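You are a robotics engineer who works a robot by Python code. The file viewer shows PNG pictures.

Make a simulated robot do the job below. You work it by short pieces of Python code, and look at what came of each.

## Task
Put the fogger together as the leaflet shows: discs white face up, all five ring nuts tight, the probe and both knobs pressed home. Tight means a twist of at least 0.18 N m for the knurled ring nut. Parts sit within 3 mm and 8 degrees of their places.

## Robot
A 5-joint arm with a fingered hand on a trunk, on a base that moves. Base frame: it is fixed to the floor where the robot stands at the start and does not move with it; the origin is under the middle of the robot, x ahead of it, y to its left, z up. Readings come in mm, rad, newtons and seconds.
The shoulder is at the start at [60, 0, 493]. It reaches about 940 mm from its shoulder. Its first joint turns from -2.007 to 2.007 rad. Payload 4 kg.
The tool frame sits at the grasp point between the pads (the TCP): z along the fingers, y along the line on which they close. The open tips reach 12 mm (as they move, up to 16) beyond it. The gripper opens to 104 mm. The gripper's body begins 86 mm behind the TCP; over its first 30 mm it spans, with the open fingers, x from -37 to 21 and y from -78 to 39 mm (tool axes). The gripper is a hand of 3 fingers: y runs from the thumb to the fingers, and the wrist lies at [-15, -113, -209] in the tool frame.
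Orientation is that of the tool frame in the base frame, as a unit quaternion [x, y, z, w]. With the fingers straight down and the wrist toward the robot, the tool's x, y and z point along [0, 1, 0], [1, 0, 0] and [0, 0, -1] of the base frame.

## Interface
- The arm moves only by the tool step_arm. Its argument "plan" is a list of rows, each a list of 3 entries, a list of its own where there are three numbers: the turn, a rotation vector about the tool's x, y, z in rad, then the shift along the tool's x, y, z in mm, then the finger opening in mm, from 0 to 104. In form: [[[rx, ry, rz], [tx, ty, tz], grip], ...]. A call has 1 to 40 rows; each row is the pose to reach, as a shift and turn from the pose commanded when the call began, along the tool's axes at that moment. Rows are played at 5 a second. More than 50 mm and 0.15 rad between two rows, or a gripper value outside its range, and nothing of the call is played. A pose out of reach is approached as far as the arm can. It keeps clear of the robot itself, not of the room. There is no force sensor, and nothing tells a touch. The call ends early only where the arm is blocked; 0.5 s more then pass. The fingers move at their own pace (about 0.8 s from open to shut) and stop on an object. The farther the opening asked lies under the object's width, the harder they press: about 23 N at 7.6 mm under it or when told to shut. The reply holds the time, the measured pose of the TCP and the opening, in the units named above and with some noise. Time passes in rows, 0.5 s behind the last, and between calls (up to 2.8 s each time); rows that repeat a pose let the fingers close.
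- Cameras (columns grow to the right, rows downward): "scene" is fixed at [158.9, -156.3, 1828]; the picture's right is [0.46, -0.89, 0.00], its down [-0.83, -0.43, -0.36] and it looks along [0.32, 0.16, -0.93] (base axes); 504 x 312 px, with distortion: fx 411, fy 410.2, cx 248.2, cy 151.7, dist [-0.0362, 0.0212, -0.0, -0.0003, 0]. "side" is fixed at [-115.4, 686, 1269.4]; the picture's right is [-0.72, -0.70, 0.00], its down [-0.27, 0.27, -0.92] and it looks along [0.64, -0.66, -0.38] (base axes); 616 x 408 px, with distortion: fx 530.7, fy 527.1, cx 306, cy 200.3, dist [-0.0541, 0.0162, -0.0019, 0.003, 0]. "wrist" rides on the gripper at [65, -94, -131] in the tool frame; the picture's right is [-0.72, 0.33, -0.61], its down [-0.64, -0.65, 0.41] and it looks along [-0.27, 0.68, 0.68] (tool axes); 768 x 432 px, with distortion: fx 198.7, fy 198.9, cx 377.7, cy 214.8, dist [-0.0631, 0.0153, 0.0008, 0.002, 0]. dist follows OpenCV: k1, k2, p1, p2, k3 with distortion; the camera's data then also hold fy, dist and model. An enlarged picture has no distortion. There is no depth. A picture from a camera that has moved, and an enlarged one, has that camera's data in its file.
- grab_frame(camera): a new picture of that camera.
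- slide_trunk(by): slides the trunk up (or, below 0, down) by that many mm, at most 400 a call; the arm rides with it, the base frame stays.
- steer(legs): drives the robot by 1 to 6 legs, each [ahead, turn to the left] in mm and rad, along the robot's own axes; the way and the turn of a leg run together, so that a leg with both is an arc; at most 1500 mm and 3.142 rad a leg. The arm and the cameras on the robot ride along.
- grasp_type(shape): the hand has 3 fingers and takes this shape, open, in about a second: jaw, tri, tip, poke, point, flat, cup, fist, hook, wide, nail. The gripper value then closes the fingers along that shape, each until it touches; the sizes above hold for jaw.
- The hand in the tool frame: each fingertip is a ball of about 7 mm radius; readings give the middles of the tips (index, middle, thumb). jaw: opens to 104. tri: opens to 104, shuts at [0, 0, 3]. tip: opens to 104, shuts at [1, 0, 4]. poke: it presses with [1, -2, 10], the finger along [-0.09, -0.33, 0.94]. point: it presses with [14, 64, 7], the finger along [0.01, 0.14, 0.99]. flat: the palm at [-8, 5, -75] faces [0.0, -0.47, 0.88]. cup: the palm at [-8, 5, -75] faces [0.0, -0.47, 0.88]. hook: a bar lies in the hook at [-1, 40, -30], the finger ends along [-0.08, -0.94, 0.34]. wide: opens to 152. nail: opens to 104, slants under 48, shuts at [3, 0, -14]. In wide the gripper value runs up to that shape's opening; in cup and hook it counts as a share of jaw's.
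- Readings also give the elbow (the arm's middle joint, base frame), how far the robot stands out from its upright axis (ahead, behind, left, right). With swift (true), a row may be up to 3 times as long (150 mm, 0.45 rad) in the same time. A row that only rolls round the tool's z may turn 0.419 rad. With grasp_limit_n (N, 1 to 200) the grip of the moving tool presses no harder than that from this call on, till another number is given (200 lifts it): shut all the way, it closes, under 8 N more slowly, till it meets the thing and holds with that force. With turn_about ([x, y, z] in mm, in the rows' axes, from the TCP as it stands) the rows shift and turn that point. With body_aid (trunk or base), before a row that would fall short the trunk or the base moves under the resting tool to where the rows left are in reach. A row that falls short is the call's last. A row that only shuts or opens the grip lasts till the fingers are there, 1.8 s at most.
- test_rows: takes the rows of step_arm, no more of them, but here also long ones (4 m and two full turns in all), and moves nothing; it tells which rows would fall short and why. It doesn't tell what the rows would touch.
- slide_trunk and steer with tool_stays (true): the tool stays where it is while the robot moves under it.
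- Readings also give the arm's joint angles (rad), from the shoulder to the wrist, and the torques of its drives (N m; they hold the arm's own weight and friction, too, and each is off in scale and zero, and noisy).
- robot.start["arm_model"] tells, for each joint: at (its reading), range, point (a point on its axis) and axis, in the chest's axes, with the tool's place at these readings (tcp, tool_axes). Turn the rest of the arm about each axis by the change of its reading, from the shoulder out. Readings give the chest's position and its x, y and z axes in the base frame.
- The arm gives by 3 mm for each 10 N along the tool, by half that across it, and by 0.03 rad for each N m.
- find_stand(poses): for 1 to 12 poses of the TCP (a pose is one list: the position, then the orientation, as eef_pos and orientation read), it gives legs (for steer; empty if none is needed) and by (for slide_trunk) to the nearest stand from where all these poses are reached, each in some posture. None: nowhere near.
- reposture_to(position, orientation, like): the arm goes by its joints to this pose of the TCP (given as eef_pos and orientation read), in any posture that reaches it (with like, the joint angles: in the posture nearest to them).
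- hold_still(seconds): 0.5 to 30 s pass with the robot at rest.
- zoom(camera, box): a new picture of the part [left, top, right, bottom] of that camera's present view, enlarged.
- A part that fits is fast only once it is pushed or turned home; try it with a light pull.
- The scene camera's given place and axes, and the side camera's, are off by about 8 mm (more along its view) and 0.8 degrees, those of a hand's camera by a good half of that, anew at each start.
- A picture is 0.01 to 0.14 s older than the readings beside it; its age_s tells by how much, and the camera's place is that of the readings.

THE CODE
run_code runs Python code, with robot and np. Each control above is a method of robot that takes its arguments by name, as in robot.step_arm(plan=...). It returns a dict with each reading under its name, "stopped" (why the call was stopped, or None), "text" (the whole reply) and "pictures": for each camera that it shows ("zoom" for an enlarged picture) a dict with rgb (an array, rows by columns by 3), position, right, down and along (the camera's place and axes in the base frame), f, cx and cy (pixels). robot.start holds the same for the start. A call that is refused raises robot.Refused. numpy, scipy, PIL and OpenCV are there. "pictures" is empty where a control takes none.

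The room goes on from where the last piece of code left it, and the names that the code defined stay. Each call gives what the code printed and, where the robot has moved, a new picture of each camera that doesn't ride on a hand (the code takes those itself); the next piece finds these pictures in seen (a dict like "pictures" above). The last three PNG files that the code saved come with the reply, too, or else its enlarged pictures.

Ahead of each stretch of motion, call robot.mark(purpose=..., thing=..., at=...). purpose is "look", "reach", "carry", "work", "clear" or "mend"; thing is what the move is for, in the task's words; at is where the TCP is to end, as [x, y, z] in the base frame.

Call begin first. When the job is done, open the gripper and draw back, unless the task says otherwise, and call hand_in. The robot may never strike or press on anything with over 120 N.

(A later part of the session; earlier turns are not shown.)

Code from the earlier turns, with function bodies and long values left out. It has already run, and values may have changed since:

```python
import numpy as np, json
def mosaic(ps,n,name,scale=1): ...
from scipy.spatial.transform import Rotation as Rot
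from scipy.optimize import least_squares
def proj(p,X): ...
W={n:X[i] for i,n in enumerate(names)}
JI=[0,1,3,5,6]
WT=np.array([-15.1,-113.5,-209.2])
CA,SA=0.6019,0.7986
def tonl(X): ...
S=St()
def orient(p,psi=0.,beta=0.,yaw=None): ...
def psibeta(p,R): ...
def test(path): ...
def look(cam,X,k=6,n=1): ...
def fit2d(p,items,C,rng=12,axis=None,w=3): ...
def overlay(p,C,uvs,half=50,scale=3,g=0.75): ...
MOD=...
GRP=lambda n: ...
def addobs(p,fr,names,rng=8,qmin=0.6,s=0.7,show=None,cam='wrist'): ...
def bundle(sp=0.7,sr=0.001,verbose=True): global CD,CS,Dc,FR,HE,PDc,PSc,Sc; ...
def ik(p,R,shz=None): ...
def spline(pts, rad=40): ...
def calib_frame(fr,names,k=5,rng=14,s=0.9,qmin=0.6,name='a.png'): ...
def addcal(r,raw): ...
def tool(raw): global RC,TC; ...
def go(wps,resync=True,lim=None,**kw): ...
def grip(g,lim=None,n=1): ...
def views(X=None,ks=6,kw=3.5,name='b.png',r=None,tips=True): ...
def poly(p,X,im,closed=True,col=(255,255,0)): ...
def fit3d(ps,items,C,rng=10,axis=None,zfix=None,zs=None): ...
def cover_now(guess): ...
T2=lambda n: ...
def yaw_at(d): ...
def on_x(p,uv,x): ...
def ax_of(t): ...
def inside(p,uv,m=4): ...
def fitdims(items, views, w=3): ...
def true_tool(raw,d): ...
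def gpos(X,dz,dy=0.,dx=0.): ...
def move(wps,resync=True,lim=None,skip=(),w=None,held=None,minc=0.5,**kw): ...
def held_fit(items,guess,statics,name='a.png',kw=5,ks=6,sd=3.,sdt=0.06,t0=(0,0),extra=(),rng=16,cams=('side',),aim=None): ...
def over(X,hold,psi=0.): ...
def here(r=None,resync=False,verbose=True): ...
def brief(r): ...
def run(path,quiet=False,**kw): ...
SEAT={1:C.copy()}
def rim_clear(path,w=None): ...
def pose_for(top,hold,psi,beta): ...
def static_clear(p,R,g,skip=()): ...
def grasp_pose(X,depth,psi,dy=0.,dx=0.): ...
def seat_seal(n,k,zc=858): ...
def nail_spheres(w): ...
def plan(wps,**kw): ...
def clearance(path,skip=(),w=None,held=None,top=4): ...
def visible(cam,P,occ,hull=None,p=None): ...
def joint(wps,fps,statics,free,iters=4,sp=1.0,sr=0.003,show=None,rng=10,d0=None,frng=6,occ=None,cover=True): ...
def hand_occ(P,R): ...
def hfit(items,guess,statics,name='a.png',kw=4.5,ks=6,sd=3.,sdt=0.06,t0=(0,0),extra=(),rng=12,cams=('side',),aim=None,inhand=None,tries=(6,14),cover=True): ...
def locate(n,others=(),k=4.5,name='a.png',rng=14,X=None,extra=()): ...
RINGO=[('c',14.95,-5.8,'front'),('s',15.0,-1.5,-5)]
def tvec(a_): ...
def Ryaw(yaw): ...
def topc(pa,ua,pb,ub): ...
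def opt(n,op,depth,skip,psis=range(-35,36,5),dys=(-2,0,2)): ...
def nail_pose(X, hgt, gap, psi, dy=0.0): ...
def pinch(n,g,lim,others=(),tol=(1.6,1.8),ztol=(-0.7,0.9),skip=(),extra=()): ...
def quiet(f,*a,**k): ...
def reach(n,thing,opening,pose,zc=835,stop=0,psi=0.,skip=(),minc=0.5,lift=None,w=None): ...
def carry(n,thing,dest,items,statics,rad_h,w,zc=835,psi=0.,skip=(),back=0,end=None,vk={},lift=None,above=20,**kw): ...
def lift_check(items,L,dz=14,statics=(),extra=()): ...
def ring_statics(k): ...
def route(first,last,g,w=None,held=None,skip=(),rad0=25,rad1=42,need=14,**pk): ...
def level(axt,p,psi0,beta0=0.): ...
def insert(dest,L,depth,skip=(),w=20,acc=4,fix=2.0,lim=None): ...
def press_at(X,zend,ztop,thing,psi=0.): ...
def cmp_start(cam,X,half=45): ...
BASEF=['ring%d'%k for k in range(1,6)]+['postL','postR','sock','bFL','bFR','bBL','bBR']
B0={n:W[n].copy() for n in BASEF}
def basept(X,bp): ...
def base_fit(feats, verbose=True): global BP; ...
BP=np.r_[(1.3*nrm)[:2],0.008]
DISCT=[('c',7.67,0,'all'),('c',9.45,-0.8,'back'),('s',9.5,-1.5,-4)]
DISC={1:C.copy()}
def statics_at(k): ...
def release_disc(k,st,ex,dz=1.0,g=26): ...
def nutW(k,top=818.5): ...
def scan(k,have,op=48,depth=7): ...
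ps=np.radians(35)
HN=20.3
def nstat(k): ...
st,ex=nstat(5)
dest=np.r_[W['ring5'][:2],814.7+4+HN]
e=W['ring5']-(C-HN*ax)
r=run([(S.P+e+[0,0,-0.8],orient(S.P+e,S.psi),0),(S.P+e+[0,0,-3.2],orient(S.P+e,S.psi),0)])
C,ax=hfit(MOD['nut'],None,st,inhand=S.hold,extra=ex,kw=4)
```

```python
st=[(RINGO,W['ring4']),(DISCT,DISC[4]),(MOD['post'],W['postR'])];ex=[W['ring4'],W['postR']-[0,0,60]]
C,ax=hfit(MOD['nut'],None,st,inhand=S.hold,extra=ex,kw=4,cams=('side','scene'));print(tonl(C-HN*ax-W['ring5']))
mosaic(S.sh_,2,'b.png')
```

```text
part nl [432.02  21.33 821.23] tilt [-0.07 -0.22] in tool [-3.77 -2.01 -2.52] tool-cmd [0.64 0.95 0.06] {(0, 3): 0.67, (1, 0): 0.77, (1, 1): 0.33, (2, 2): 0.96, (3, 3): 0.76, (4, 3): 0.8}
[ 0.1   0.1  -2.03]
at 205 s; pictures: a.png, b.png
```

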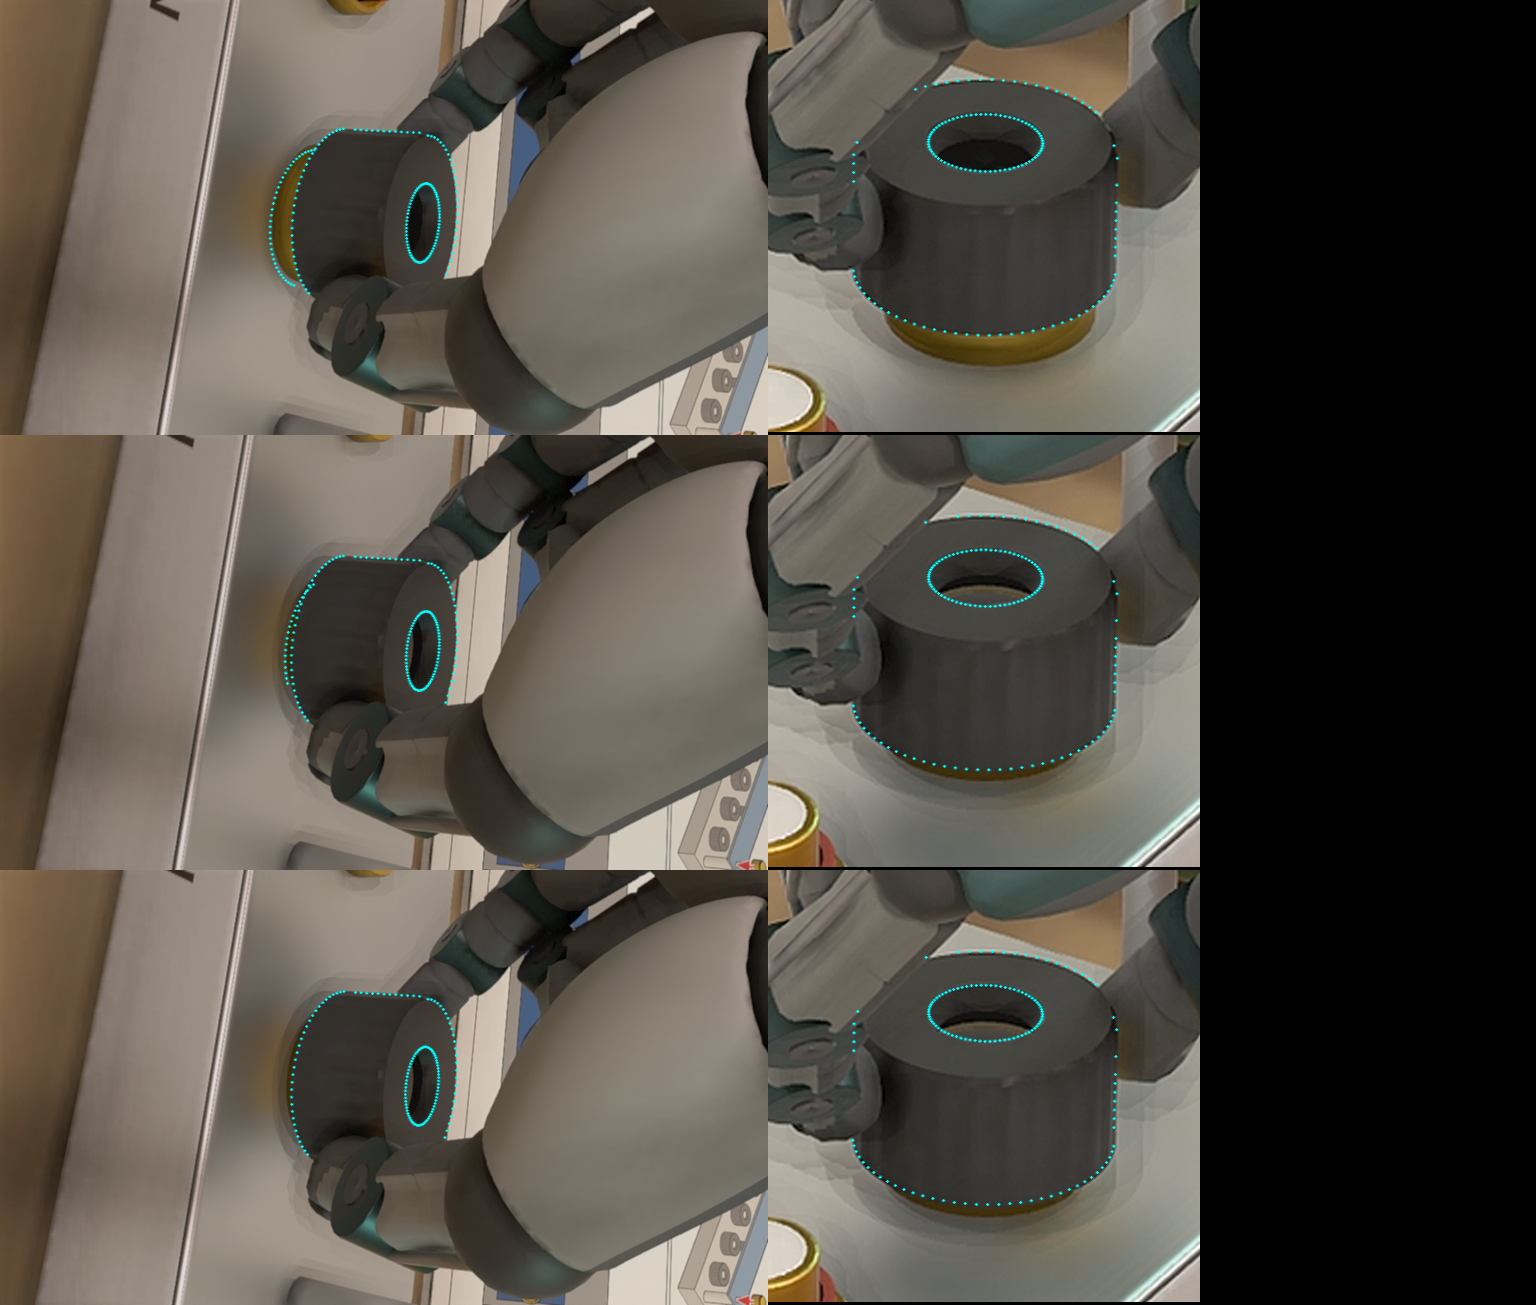

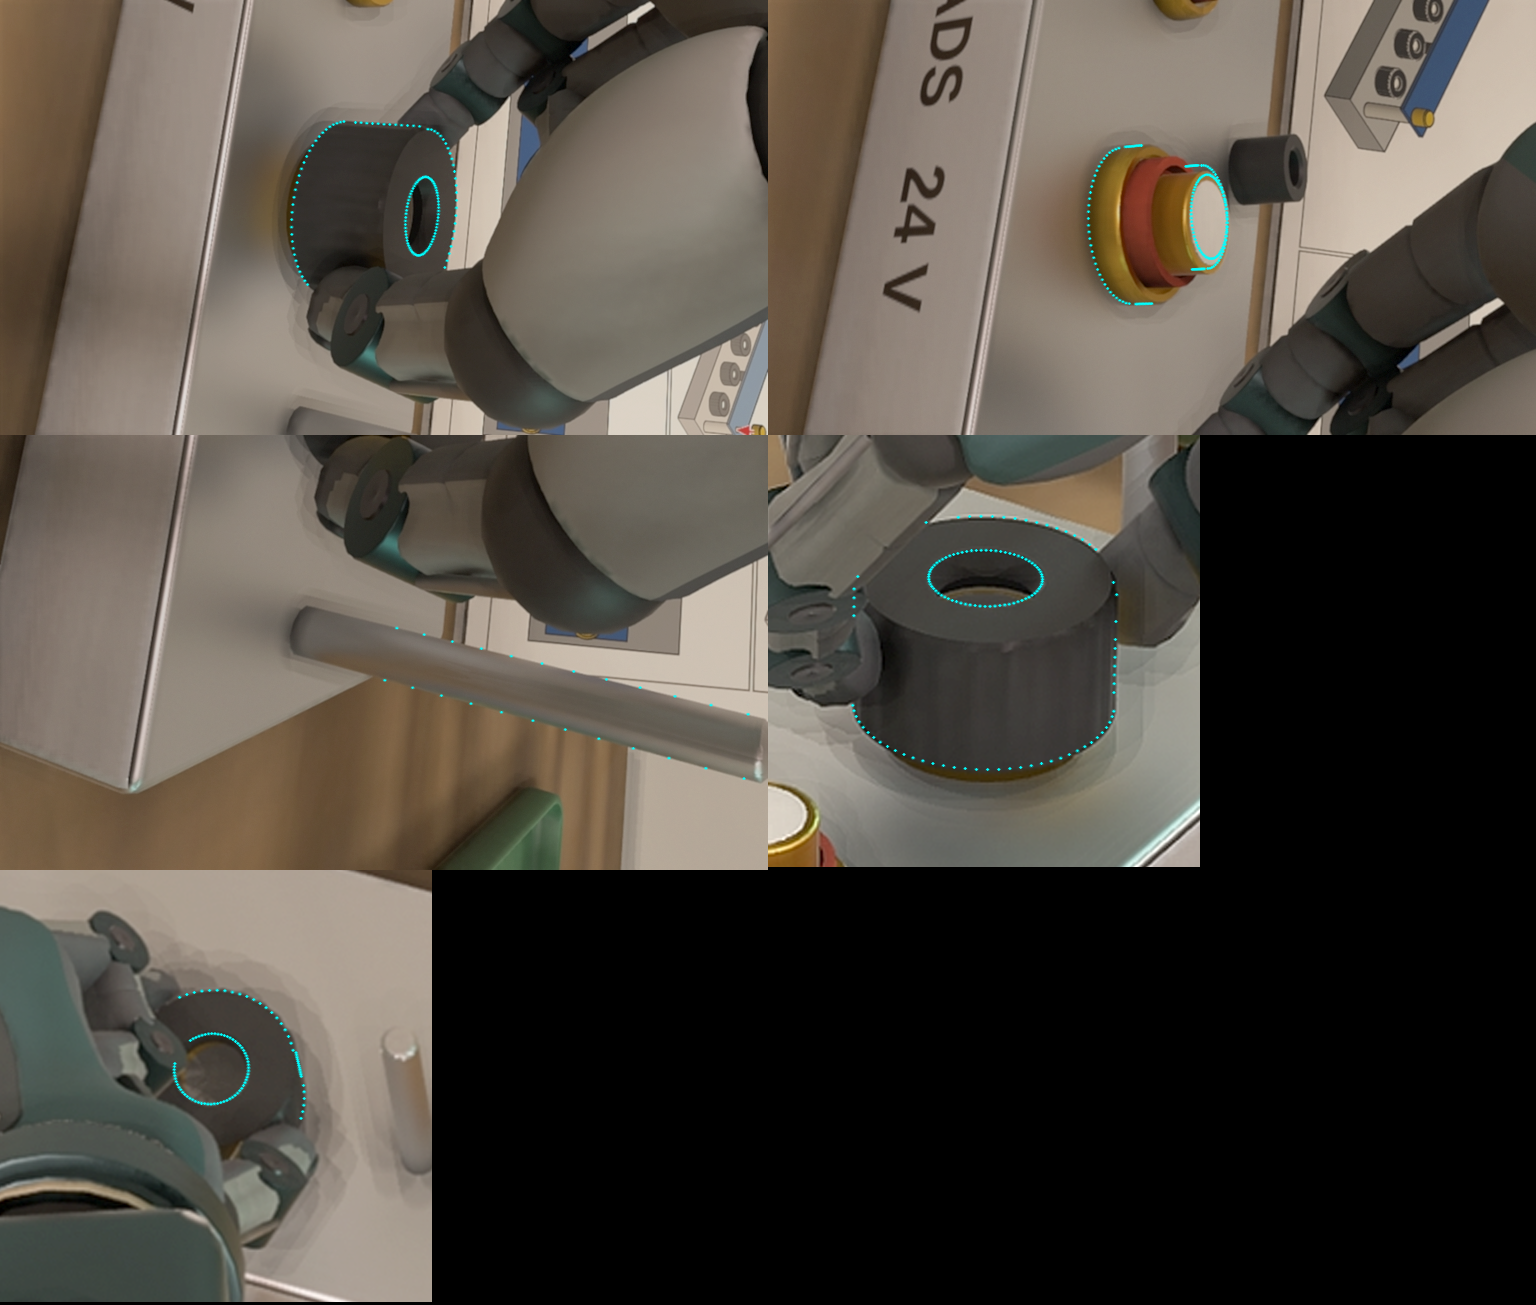

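```python
r=run([(S.P+[0,0,-2.0],orient(S.P,S.psi),0)]);here(r)
C,ax=hfit(MOD['nut'],None,st,inhand=S.hold,extra=ex,kw=4,cams=('side','scene'));print(tonl(C-HN*ax-W['ring5']))
```

```text
t 205.8 stop None w 32.5 tips [-0.1, 22.4, 4.0] [-0.2, -24.3, 3.6] q [0.885, 0.119, 2.236, -0.04, -0.806] tq [1.6, -5.97, -6.98, -0.15, -0.03] z 892.8
  read nl [431.38  23.3  816.91] dP(nl) [0.38 0.2  1.87] dR(nl mrad) [-3.01 -3.66  2.08]
  part nl [431.99  21.36 821.32] tilt [-0.   -0.33] in tool [-3.99 -1.77 -3.03] tool-cmd [0.55 0.73 1.59] {(0, 3): 0.65, (1, 0): 0.72, (1, 1): 0.33, (2, 2): 0.96, (3, 3): 0.7, (4, 3): 0.79}
[ 0.05  0.16 -1.95]
at 206 s; pictures: scene, side, a.png
```

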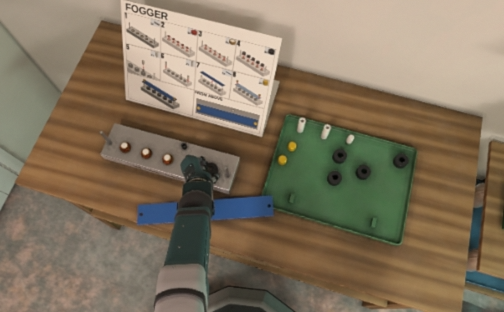

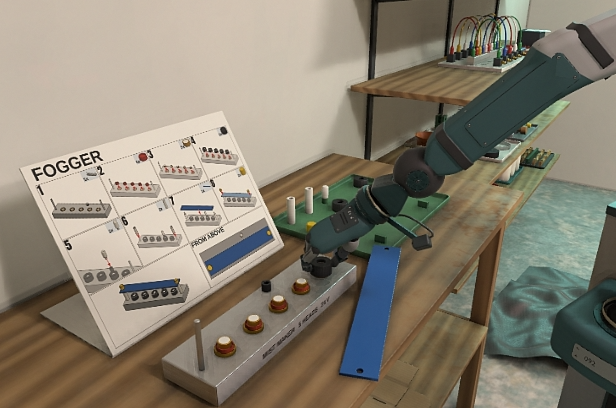

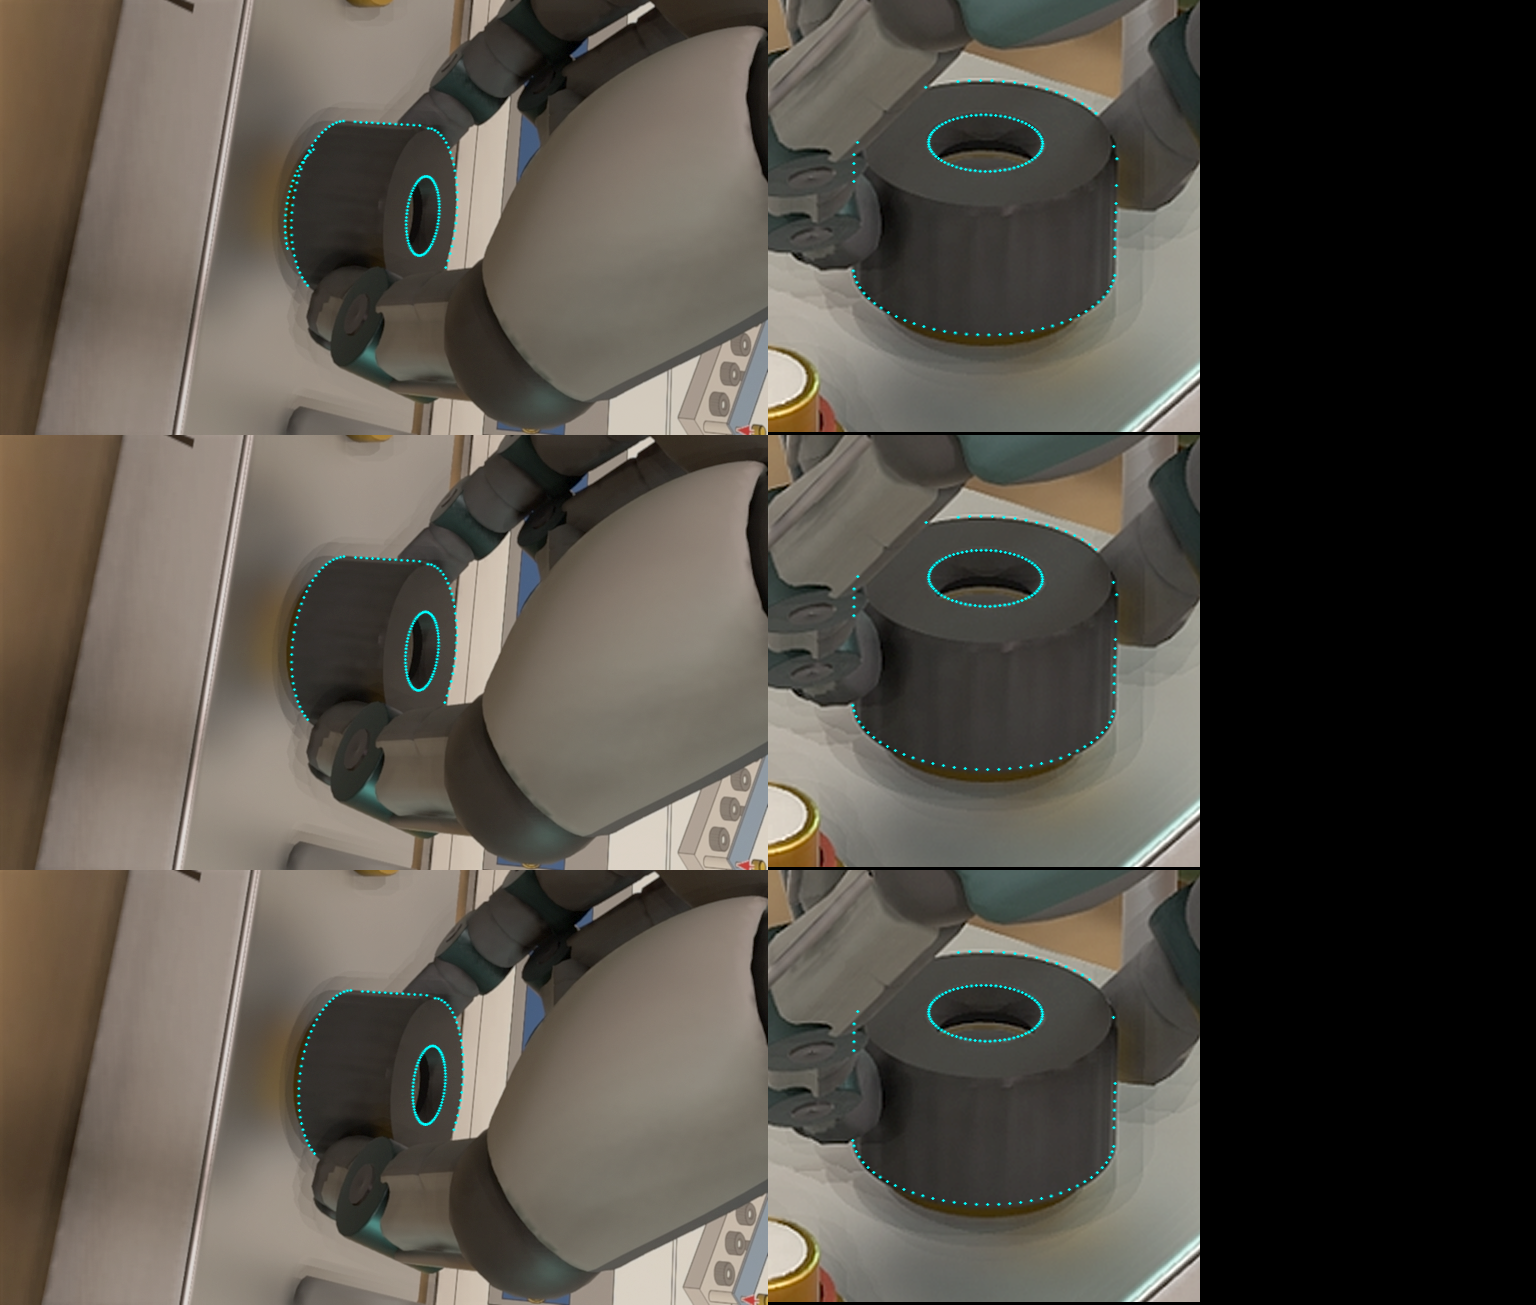

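```python
PM=np.array([0.,-1.8,3.3])
def turn_path(M0,M1,ps0,ps1,g,wmax=0.135,ramp=2.0,pm=None):
    pm=PM if pm is None else pm
    t=np.linspace(0,1,200);Rs=Rot.from_matrix([orient(M0,ps0+(ps1-ps0)*u) for u in t])
    s=np.r_[0,np.cumsum((Rs[:-1].inv()*Rs[1:]).magnitude())];L=s[-1]
    n=int(np.ceil(L/wmax+ramp-1));k=np.arange(n)+0.5;v=np.minimum(1,np.minimum(k,n-k)/ramp)
    while L*v.max()/v.sum()>wmax: n+=1;k=np.arange(n)+0.5;v=np.minimum(1,np.minimum(k,n-k)/ramp)
    out=[]
    for sk in np.cumsum(v)/v.sum()*L:
        u=np.interp(sk,s,t);ps=ps0+(ps1-ps0)*u;p=pose_for(M0+(M1-M0)*u,pm,ps,0);out.append((p,orient(p,ps),g))
    return out
def nutfit(k,z,st,ex,name='a.png'):
    C,ax=hfit(MOD['nut'],np.r_[W['ring%d'%k][:2],z],st,extra=ex,kw=4,cams=('side','scene'),sd=1.5,sdt=.04,tries=(6,),name=name)
    print('  nut top',C[2].round(2),'off',tonl(C-W['ring%d'%k])[:2]);return C,ax
M0=np.r_[W['ring5'][:2],813.5];print(tonl(pose_for(M0,PM,ps,0)-S.P))
path=turn_path(M0,M0-[0,0,0.3],ps,np.radians(-15),0);print(len(path))
clearance(path,('floor','ring5','s5','d5'),w=33);test(path)
```

```text
[0.54 0.68 1.26]
12
  clearance [('base', (6.3, 'thumb', 0)), ('postR', (14.0, 'palm', 11)), ('s4', (15.7, 'index', 0)), ('d4', (15.9, 'index', 0))]
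every row is in reach
fingertips at the last pose, as now bent (base frame): [[445.0, 103.0, 813.0], [425.0, 79.0, 873.0], [400.0, 95.0, 814.0]]
at 206 s; pictures: scene, side
```

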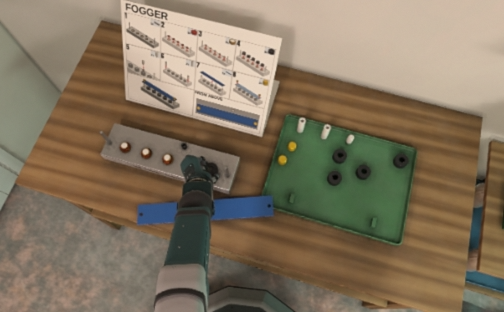

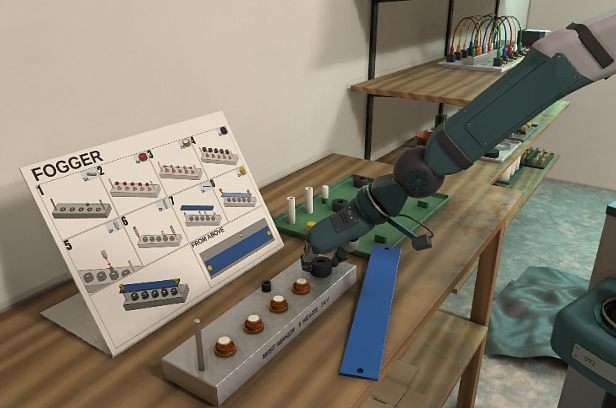

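```python
M0=np.r_[W['ring5'][:2],813.0]
path=turn_path(M0,M0-[0,0,0.4],ps,np.radians(-15),0)
robot.mark(purpose='work',thing='ring nut',at=path[-1][0].tolist())
r=run(path);here(r);S.psi=np.radians(-15)
C,ax=nutfit(5,821,st,ex)
```

```text
t 208.4 stop None w 32.7 tips [0.9, 19.7, 3.4] [0.1, -25.4, 2.9] q [0.97, 0.154, 2.131, 0.187, 0.326] tq [0.22, -7.36, -8.95, -0.52, 0.05] z 892.6
  read nl [434.9   20.36 816.44] dP(nl) [ 1.16 -0.29  0.6 ] dR(nl mrad) [-1.23  1.57 -0.37]
  part nl [431.4   22.76 821.5 ] tilt [0.21 0.72] in tool [ 1.92 -2.56 -4.69] tool-cmd [0.21 1.17 0.68] {(0, 0): 0.47, (0, 1): 0.99, (0, 3): 0.68, (1, 0): 0.45, (1, 1): 0.94, (1, 3): 0.66, (2, 3): 0.56, (3, 3): 0.74}
  nut top 821.5 off [-0.54  1.45]
at 208 s; pictures: scene, side, a.png
```

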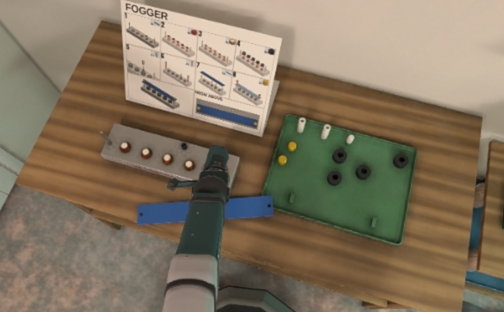

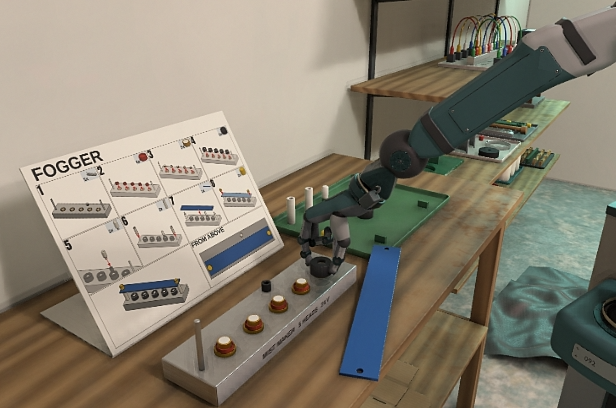

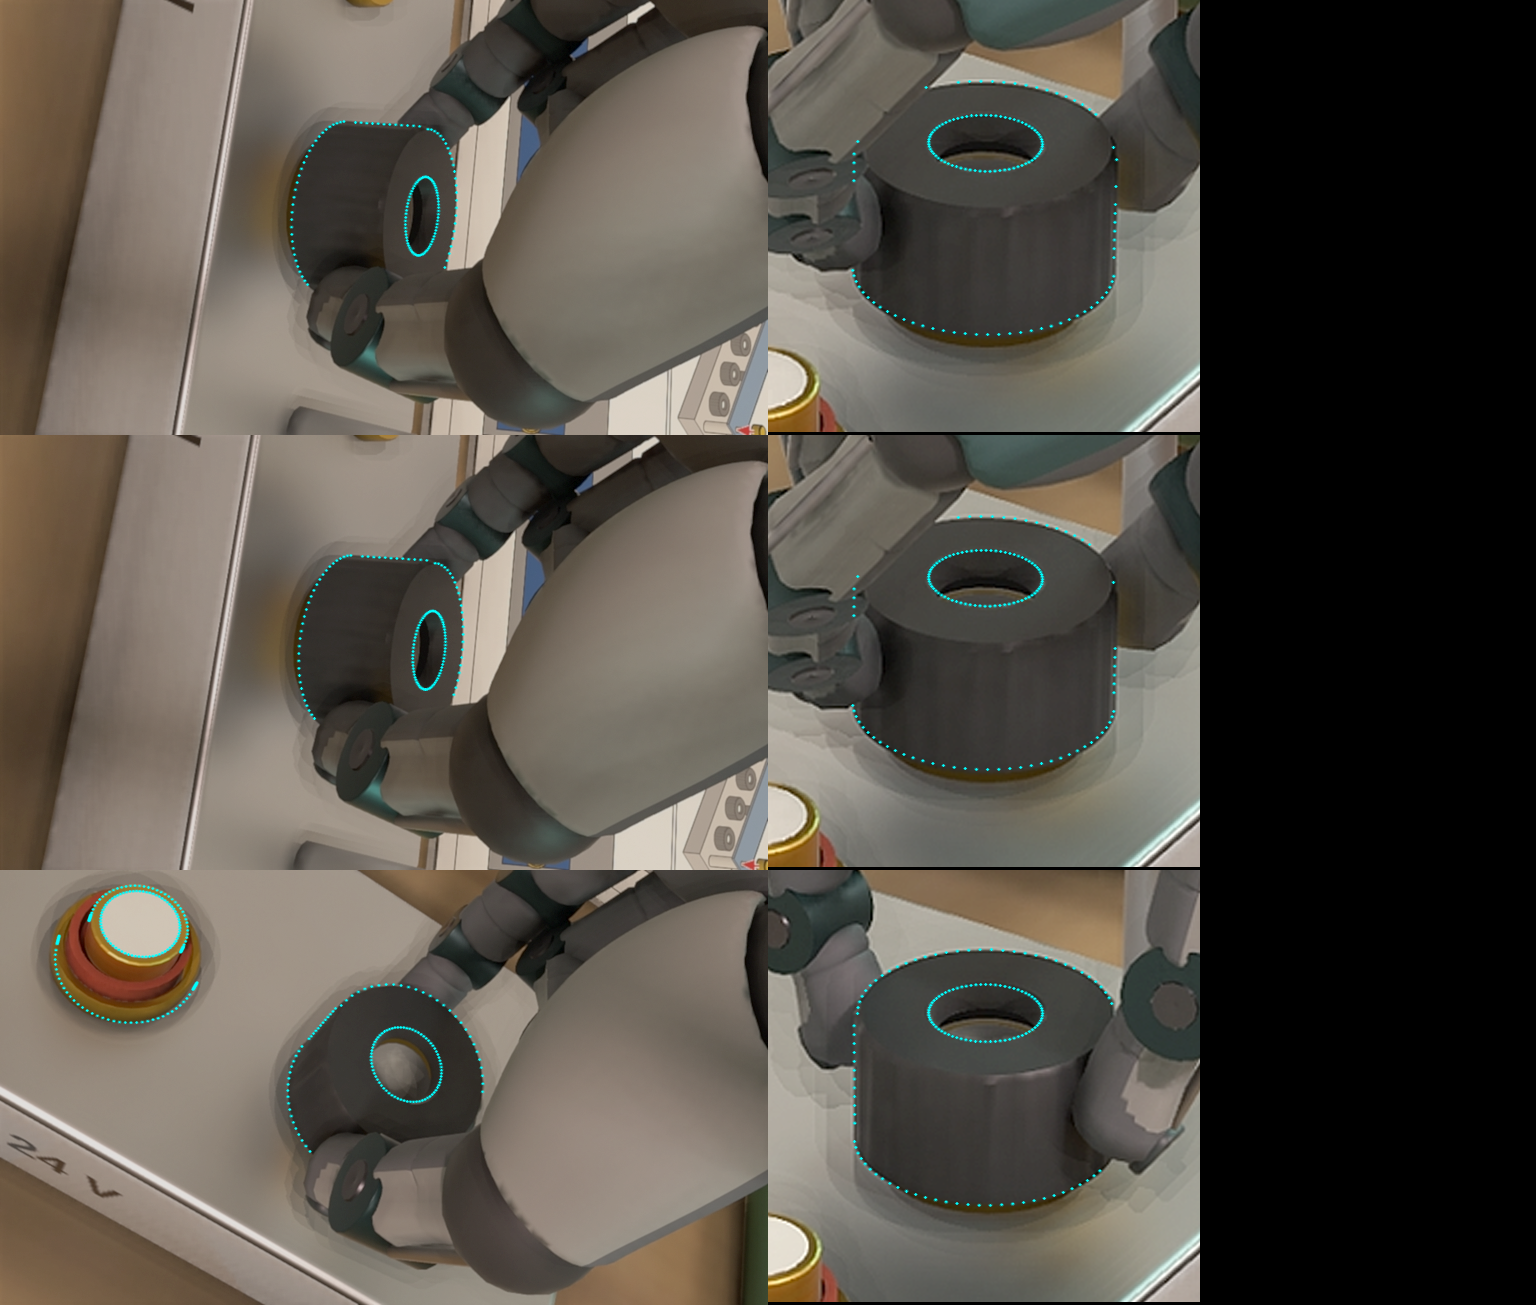

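```python
print(BASEF,BP)
for k in range(1,6):
    for nm,X in (('s%d'%k,SEAT[k]),('d%d'%k,DISC[k])):
        # remember in base coordinates
        s=least_squares(lambda v:basept(v,BP)-X,X);B0[nm]=s.x
        if nm not in BASEF: BASEF=list(BASEF)+[nm]
def rebase(verbose=True,skip=()):
    f=[('postL',MOD['post'],0,('side','scene')),('postR',MOD['post'],0,('side','scene')),('sock',MOD['sock'],0,('side','scene'))]
    for k in range(1,6):
        if k in skip: continue
        if 'n%d'%k in W: f.append(('n%d'%k,MOD['nut'],0,('side','scene')))
        else: f+=[('ring%d'%k,RINGO,0,('side',)),('d%d'%k,DISCT,0,('side','scene'))]
    base_fit([x for x in f if x[0] in W],verbose)
    for k in range(1,6): SEAT[k]=W['s%d'%k].copy();DISC[k]=W['d%d'%k].copy()
def nut_z(k,z=820.,show=True):
    X=np.r_[W['ring%d'%k][:2],z];p=look('side',X,6,4);occ=hand_occ(S.P,S.R);out=[]
    for items in ([('c',8.1,0,'all')],[('c',18.8,-20.2,'front')],MOD['nut']):
        u,q,uvs=fit2d(p,items,X,8 if len(items)>1 else 10)
        rh=np.cross(p['along'],[0,0,1]);rh/=np.linalg.norm(rh)
        s=least_squares(lambda v:proj(p,X+[0,0,v[0]]+v[1]*rh)[0]-u,[0,0]);out.append((round(z+s.x[0],2),round(s.x[1],2),round(q,2)))
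    print('  nut',k,'z/side/q hole,bottom,all',out);S.nz=out
    S.zim=overlay(p,X-[0,0,10],[],108,2.5,0.6);return out[0][0]
rebase(skip=(5,));nut_z(5,821)
# gravity model of the drives from the free-air log
LQ=np.array([np.array(l[3]['joint angles'])[JI] for l in S.log if l[0]=='step']);LT=np.array([np.array(l[3]['joint torques'])[JI] for l in S.log if l[0]=='step'])
def gfe(q):
    a=q[...,1];b=a+q[...,2];c=b+q[...,3];r=q[...,4];one=np.ones_like(a)
    h=[np.sin(c),np.cos(c),np.cos(c)*np.cos(r),np.cos(c)*np.sin(r)]
    return [np.stack(x,-1) for x in ([one],[one,np.sin(a),np.cos(a),np.sin(b),np.cos(b),np.sin(c)],[one,np.sin(b),np.cos(b),np.sin(c)],[one]+h,[one,np.sin(c)*np.sin(r),np.sin(c)*np.cos(r)])]
GM=[]
for j,F in enumerate(gfe(LQ)):
    s=least_squares(lambda v:np.r_[F@v-LT[:,j],0.003*v],np.zeros(F.shape[1]),loss='soft_l1',f_scale=[.1,.2,.2,.04,.015][j]);GM.append(s.x)
    print(j,s.x.round(2),'mad',np.median(abs(F@s.x-LT[:,j])).round(3),np.std(F@s.x-LT[:,j]).round(3))
def dtq(r):
    q=np.array(r['joint angles'])[JI];return np.array(r['joint torques'])[JI]-np.array([F@g for F,g in zip(gfe(q),GM)])
for l in S.log[-6:]: print(dtq(l[3]).round(2))
```

```text
['ring1', 'ring2', 'ring3', 'ring4', 'ring5', 'postL', 'postR', 'sock', 'bFL', 'bFR', 'bBL', 'bBR'] [1.19 0.29 0.01]
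base shift nl [1.25 0.08] yaw deg 0.558 change [0.03 0.01] 0.029 16 rms 0.99
  nut 5 z/side/q hole,bottom,all [(np.float64(821.06), np.float64(0.17), 0.79), (np.float64(819.55), np.float64(0.19), 0.54), (np.float64(820.72), np.float64(-0.09), 0.65)]
0 [-0.25] mad 0.125 0.335
1 [  1.23 -11.74  -2.2   -5.23   0.41  -0.73] mad 0.182 0.352
2 [ 0.01 -9.79  1.58 -1.6 ] mad 0.269 0.815
3 [-0.21 -0.64 -0.31  0.16  0.04] mad 0.046 0.156
4 [-0.   -0.02  0.06] mad 0.012 0.02
[-0.04 -0.12 -0.17  0.02 -0.  ]
[-0.43  0.09 -0.36 -0.04  0.02]
[-0.27 -0.02  0.21 -0.07  0.01]
[ 0.56 -0.29  0.39 -0.06 -0.03]
[ 1.85  0.92  2.23  0.37 -0.06]
[ 0.47  0.07  0.46 -0.03  0.03]
at 208 s; pictures: 1291_zoom.png, 1292_zoom.png, 1293_zoom.png
```

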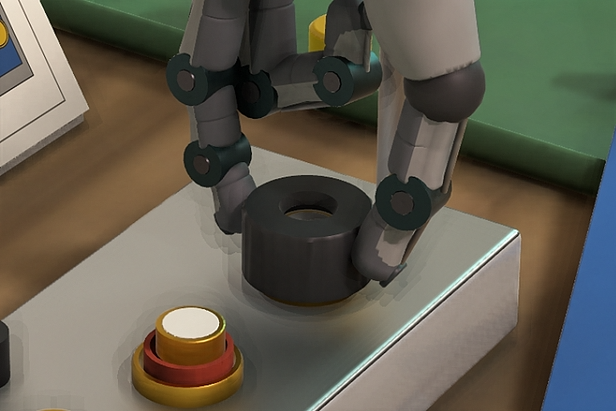

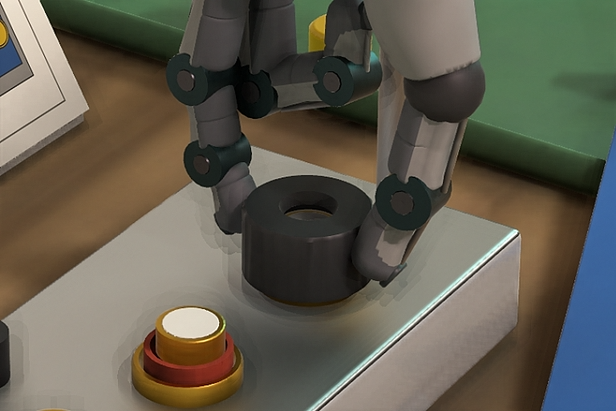

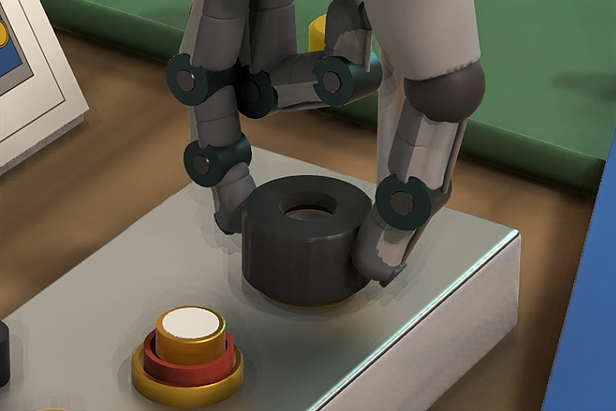

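```python
PM=np.array([0.,-1.4,3.3])
STROKES={k:[] for k in range(1,6)};STROKES[5].append(50)
def stroke(k,ztop,a,b,lim=None,op=46,pitch=3.0,depth=7.0,wmax=0.14,off=(0,0,0),go=True):
    a,b=np.radians([a,b]);ps0=psibeta(S.P,S.R)[0]
    M=np.r_[W['ring%d'%k][:2],ztop-depth]+off;Mn=S.P+S.R@PM
    back=turn_path(Mn,M,ps0,a,op,wmax=0.145,ramp=1.5)
    fwd=turn_path(M,M-[0,0,pitch*(a-b)/(2*np.pi)],a,b,0,wmax=wmax)
    path=[(S.P.copy(),S.R.copy(),op)]+back+[(back[-1][0],back[-1][1],0)]+fwd
    sk=('floor','ring%d'%k,'s%d'%k,'d%d'%k,'n%d'%k)
    c=clearance(path,sk,w=op,top=3);assert c[0][1][0]>1.5
    if not go: return path
    robot.mark(purpose='work',thing='ring nut',at=path[-1][0].tolist())
    kw={'grasp_limit_n':lim} if lim else {}
    if len(path)<=40: r=run(path,**kw)
    else: run(path[:len(back)+2],**kw);r=run(fwd)
    S.psi=b;STROKES[k].append(round(np.degrees(a-b)));print('  rows',len(path),'dtq',dtq(r).round(2),'total',sum(STROKES[k]));return r
r=stroke(5,820.8,38,-17)
z=nut_z(5,820.4);ZS=[S.zim];mosaic(ZS,3,'b.png')
```

```text
clearance [('base', (6.2, 'thumb', 2)), ('d4', (11.7, 'index', 12)), ('postR', (12.1, 'palm', 24))]
t 215.6 stop None w 31.8 tips [-0.3, 22.1, 3.7] [0.6, -24.8, 3.6] q [0.974, 0.148, 2.142, 0.175, 0.372] tq [-1.16, -7.92, -10.07, -0.73, 0.11] z 892.7
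  rows 25 dtq [-0.91 -0.57 -0.68 -0.24  0.09] total 105
  nut 5 z/side/q hole,bottom,all [(np.float64(820.85), np.float64(0.23), 0.73), (np.float64(820.1), np.float64(0.04), 0.58), (np.float64(820.53), np.float64(-0.06), 0.68)]
at 216 s; pictures: scene, side, b.png
```

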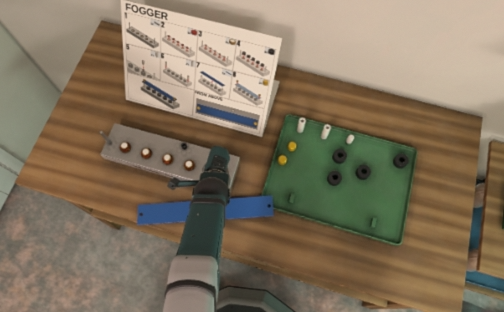

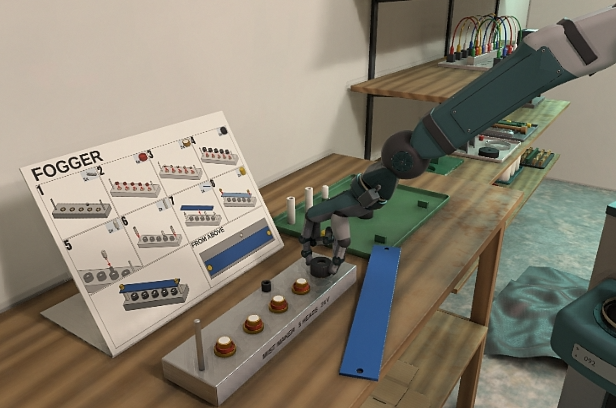

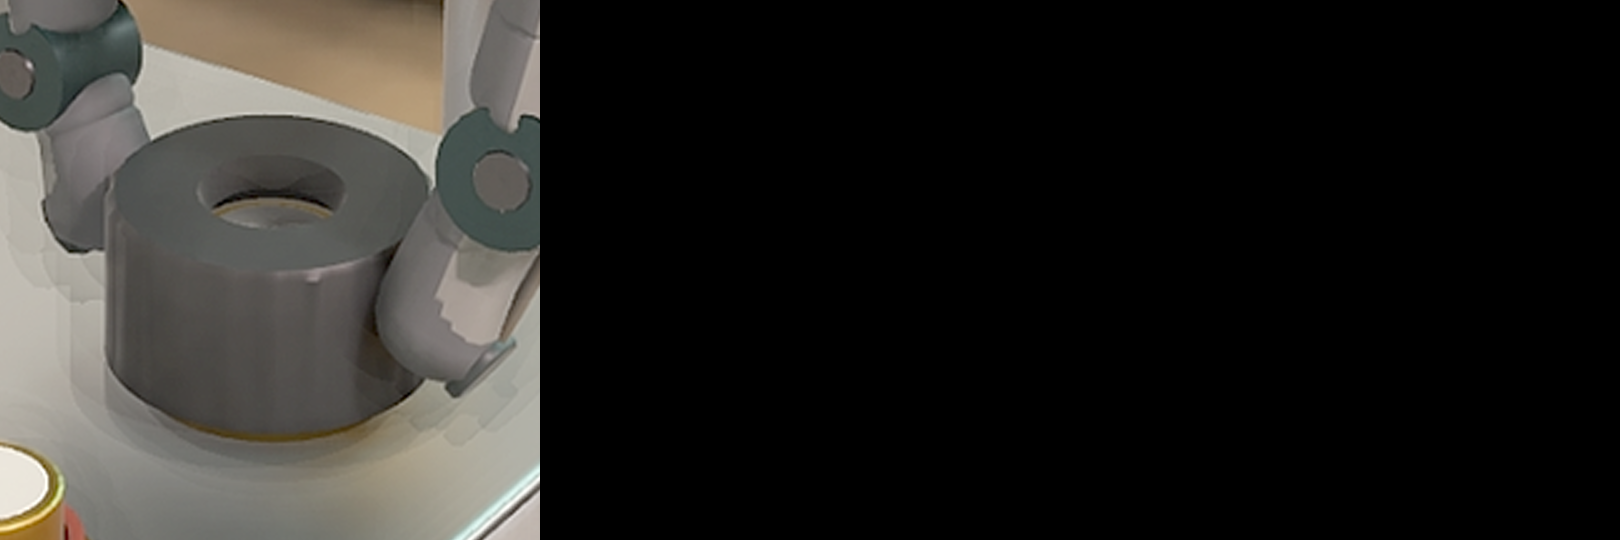

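```python
def wrench(r,pm=None,verbose=True,d=None):
    pm=PM if pm is None else pm
    a=S.R@np.array([0,CA,SA]);Wp=S.P+S.R@WT;M=S.P+S.R@pm;sh=np.r_[S.sh[:2],r['chest position'][2]];el=np.array(r['elbow'],float)
    h=np.cross([0,0,1],a);h/=np.linalg.norm(h)
    J=np.array([np.r_[np.cross(ax,(M-p)/1000),ax] for ax,p in((np.array([0,0,-1.]),sh),(h,sh),(h,el),(h,Wp),(a,Wp))])
    y=S.R[:,1];xh=np.cross(y,[0,0,1.])
    A=np.c_[J[:,:3],-J[:,5],J[:,3:]@y,J[:,3:]@xh];sd=np.array([.25,.3,.35,.06,.02]);pr=np.array([20,20,20,1,.02,.08])
    d=dtq(r) if d is None else d
    H=np.linalg.inv((A/sd[:,None]).T@(A/sd[:,None])+np.diag(1/pr**2));x=H@(A/sd[:,None]).T@(d/sd)
    if verbose: print('  force on part nl',tonl(x[:3]).round(1),'twist cw %.3f +- %.3f'%(x[3],H[3,3]**.5),'tilt',x[4:].round(2))
    return x
print([k for k in r if k not in('pictures','text')])
wrench(r)
r=stroke(5,820.6,38,-17,pitch=1.5);wrench(r)
z=nut_z(5,820.3);ZS+=[S.zim];mosaic(ZS,3,'b.png')
```

```text
['stopped', 'time_s', 'eef_pos', 'orientation', 'width', 'shape', 'fingertips', 'joint angles', 'joint torques', 'elbow', "joints allow a turn about the tool's z of", 'trunk travel left (down, up)', 'robot x, y, heading', 'stands out', 'chest position', 'chest axes']
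  force on part nl [0.  1.9 1.1] twist cw 0.001 +- 0.043 tilt [-0. -0.]
  clearance [('base', (6.9, 'thumb', 3)), ('d4', (11.6, 'index', 11)), ('postR', (12.1, 'palm', 24))]
t 222.3 stop None w 31.1 tips [-0.6, 20.6, 4.0] [0.1, -25.6, 2.5] q [0.972, 0.15, 2.142, 0.173, 0.37] tq [0.57, -7.63, -8.36, -0.19, 0.0] z 892.7
  rows 25 dtq [ 0.82 -0.26  1.02  0.3  -0.02] total 160
  force on part nl [-1.6 -2.1  0.6] twist cw 0.083 +- 0.043 tilt [0.   0.03]
  nut 5 z/side/q hole,bottom,all [(np.float64(820.54), np.float64(0.21), 0.73), (np.float64(819.74), np.float64(0.03), 0.67), (np.float64(820.21), np.float64(-0.04), 0.65)]
at 222 s; pictures: scene, side, b.png
```

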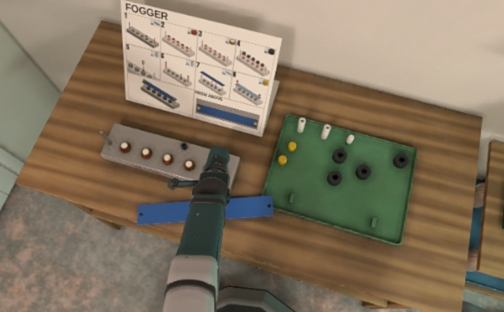

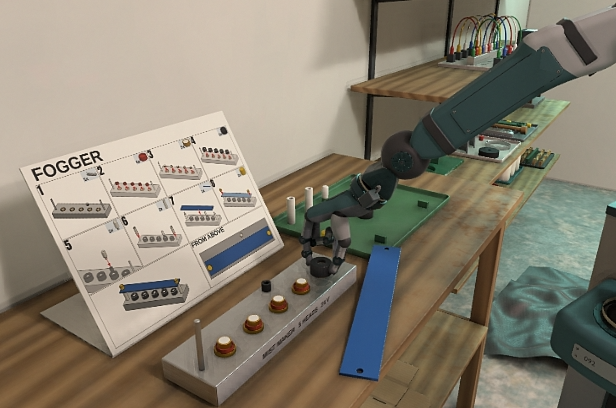

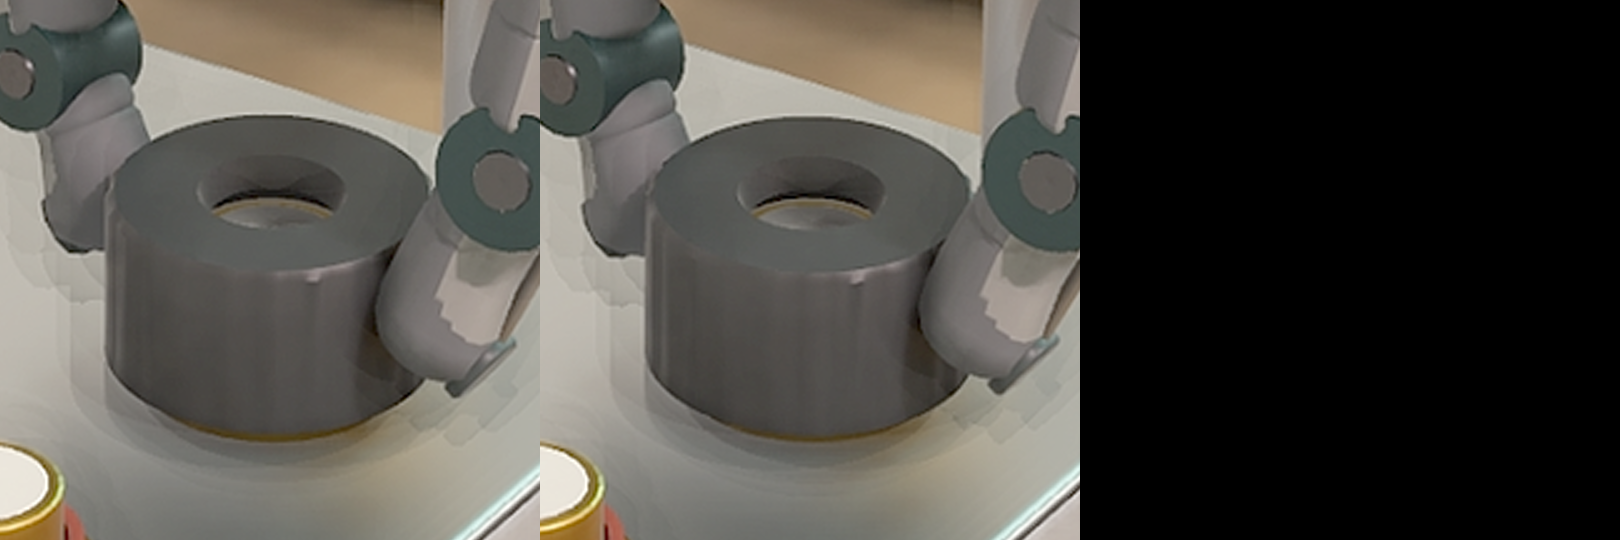

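```python
r=stroke(5,820.3,38,-17,pitch=1.8);wrench(r)
z=nut_z(5,820.0);ZS+=[S.zim];mosaic(ZS,3,'b.png')
```

```text
clearance [('base', (6.6, 'thumb', 24)), ('d4', (11.5, 'index', 11)), ('postR', (11.8, 'palm', 24))]
t 229.2 stop None w 30.0 tips [-0.6, 20.6, 4.0] [0.1, -25.6, 2.5] q [0.974, 0.15, 2.142, 0.173, 0.37] tq [0.6, -7.94, -8.71, -0.41, 0.02] z 892.7
  rows 25 dtq [ 0.85 -0.57  0.67  0.08 -0.  ] total 215
  force on part nl [-0.9 -1.9  1. ] twist cw 0.081 +- 0.043 tilt [0.   0.03]
  nut 5 z/side/q hole,bottom,all [(np.float64(820.32), np.float64(0.18), 0.71), (np.float64(819.56), np.float64(0.04), 0.83), (np.float64(819.93), np.float64(-0.06), 0.65)]
at 229 s; pictures: scene, side, b.png
```

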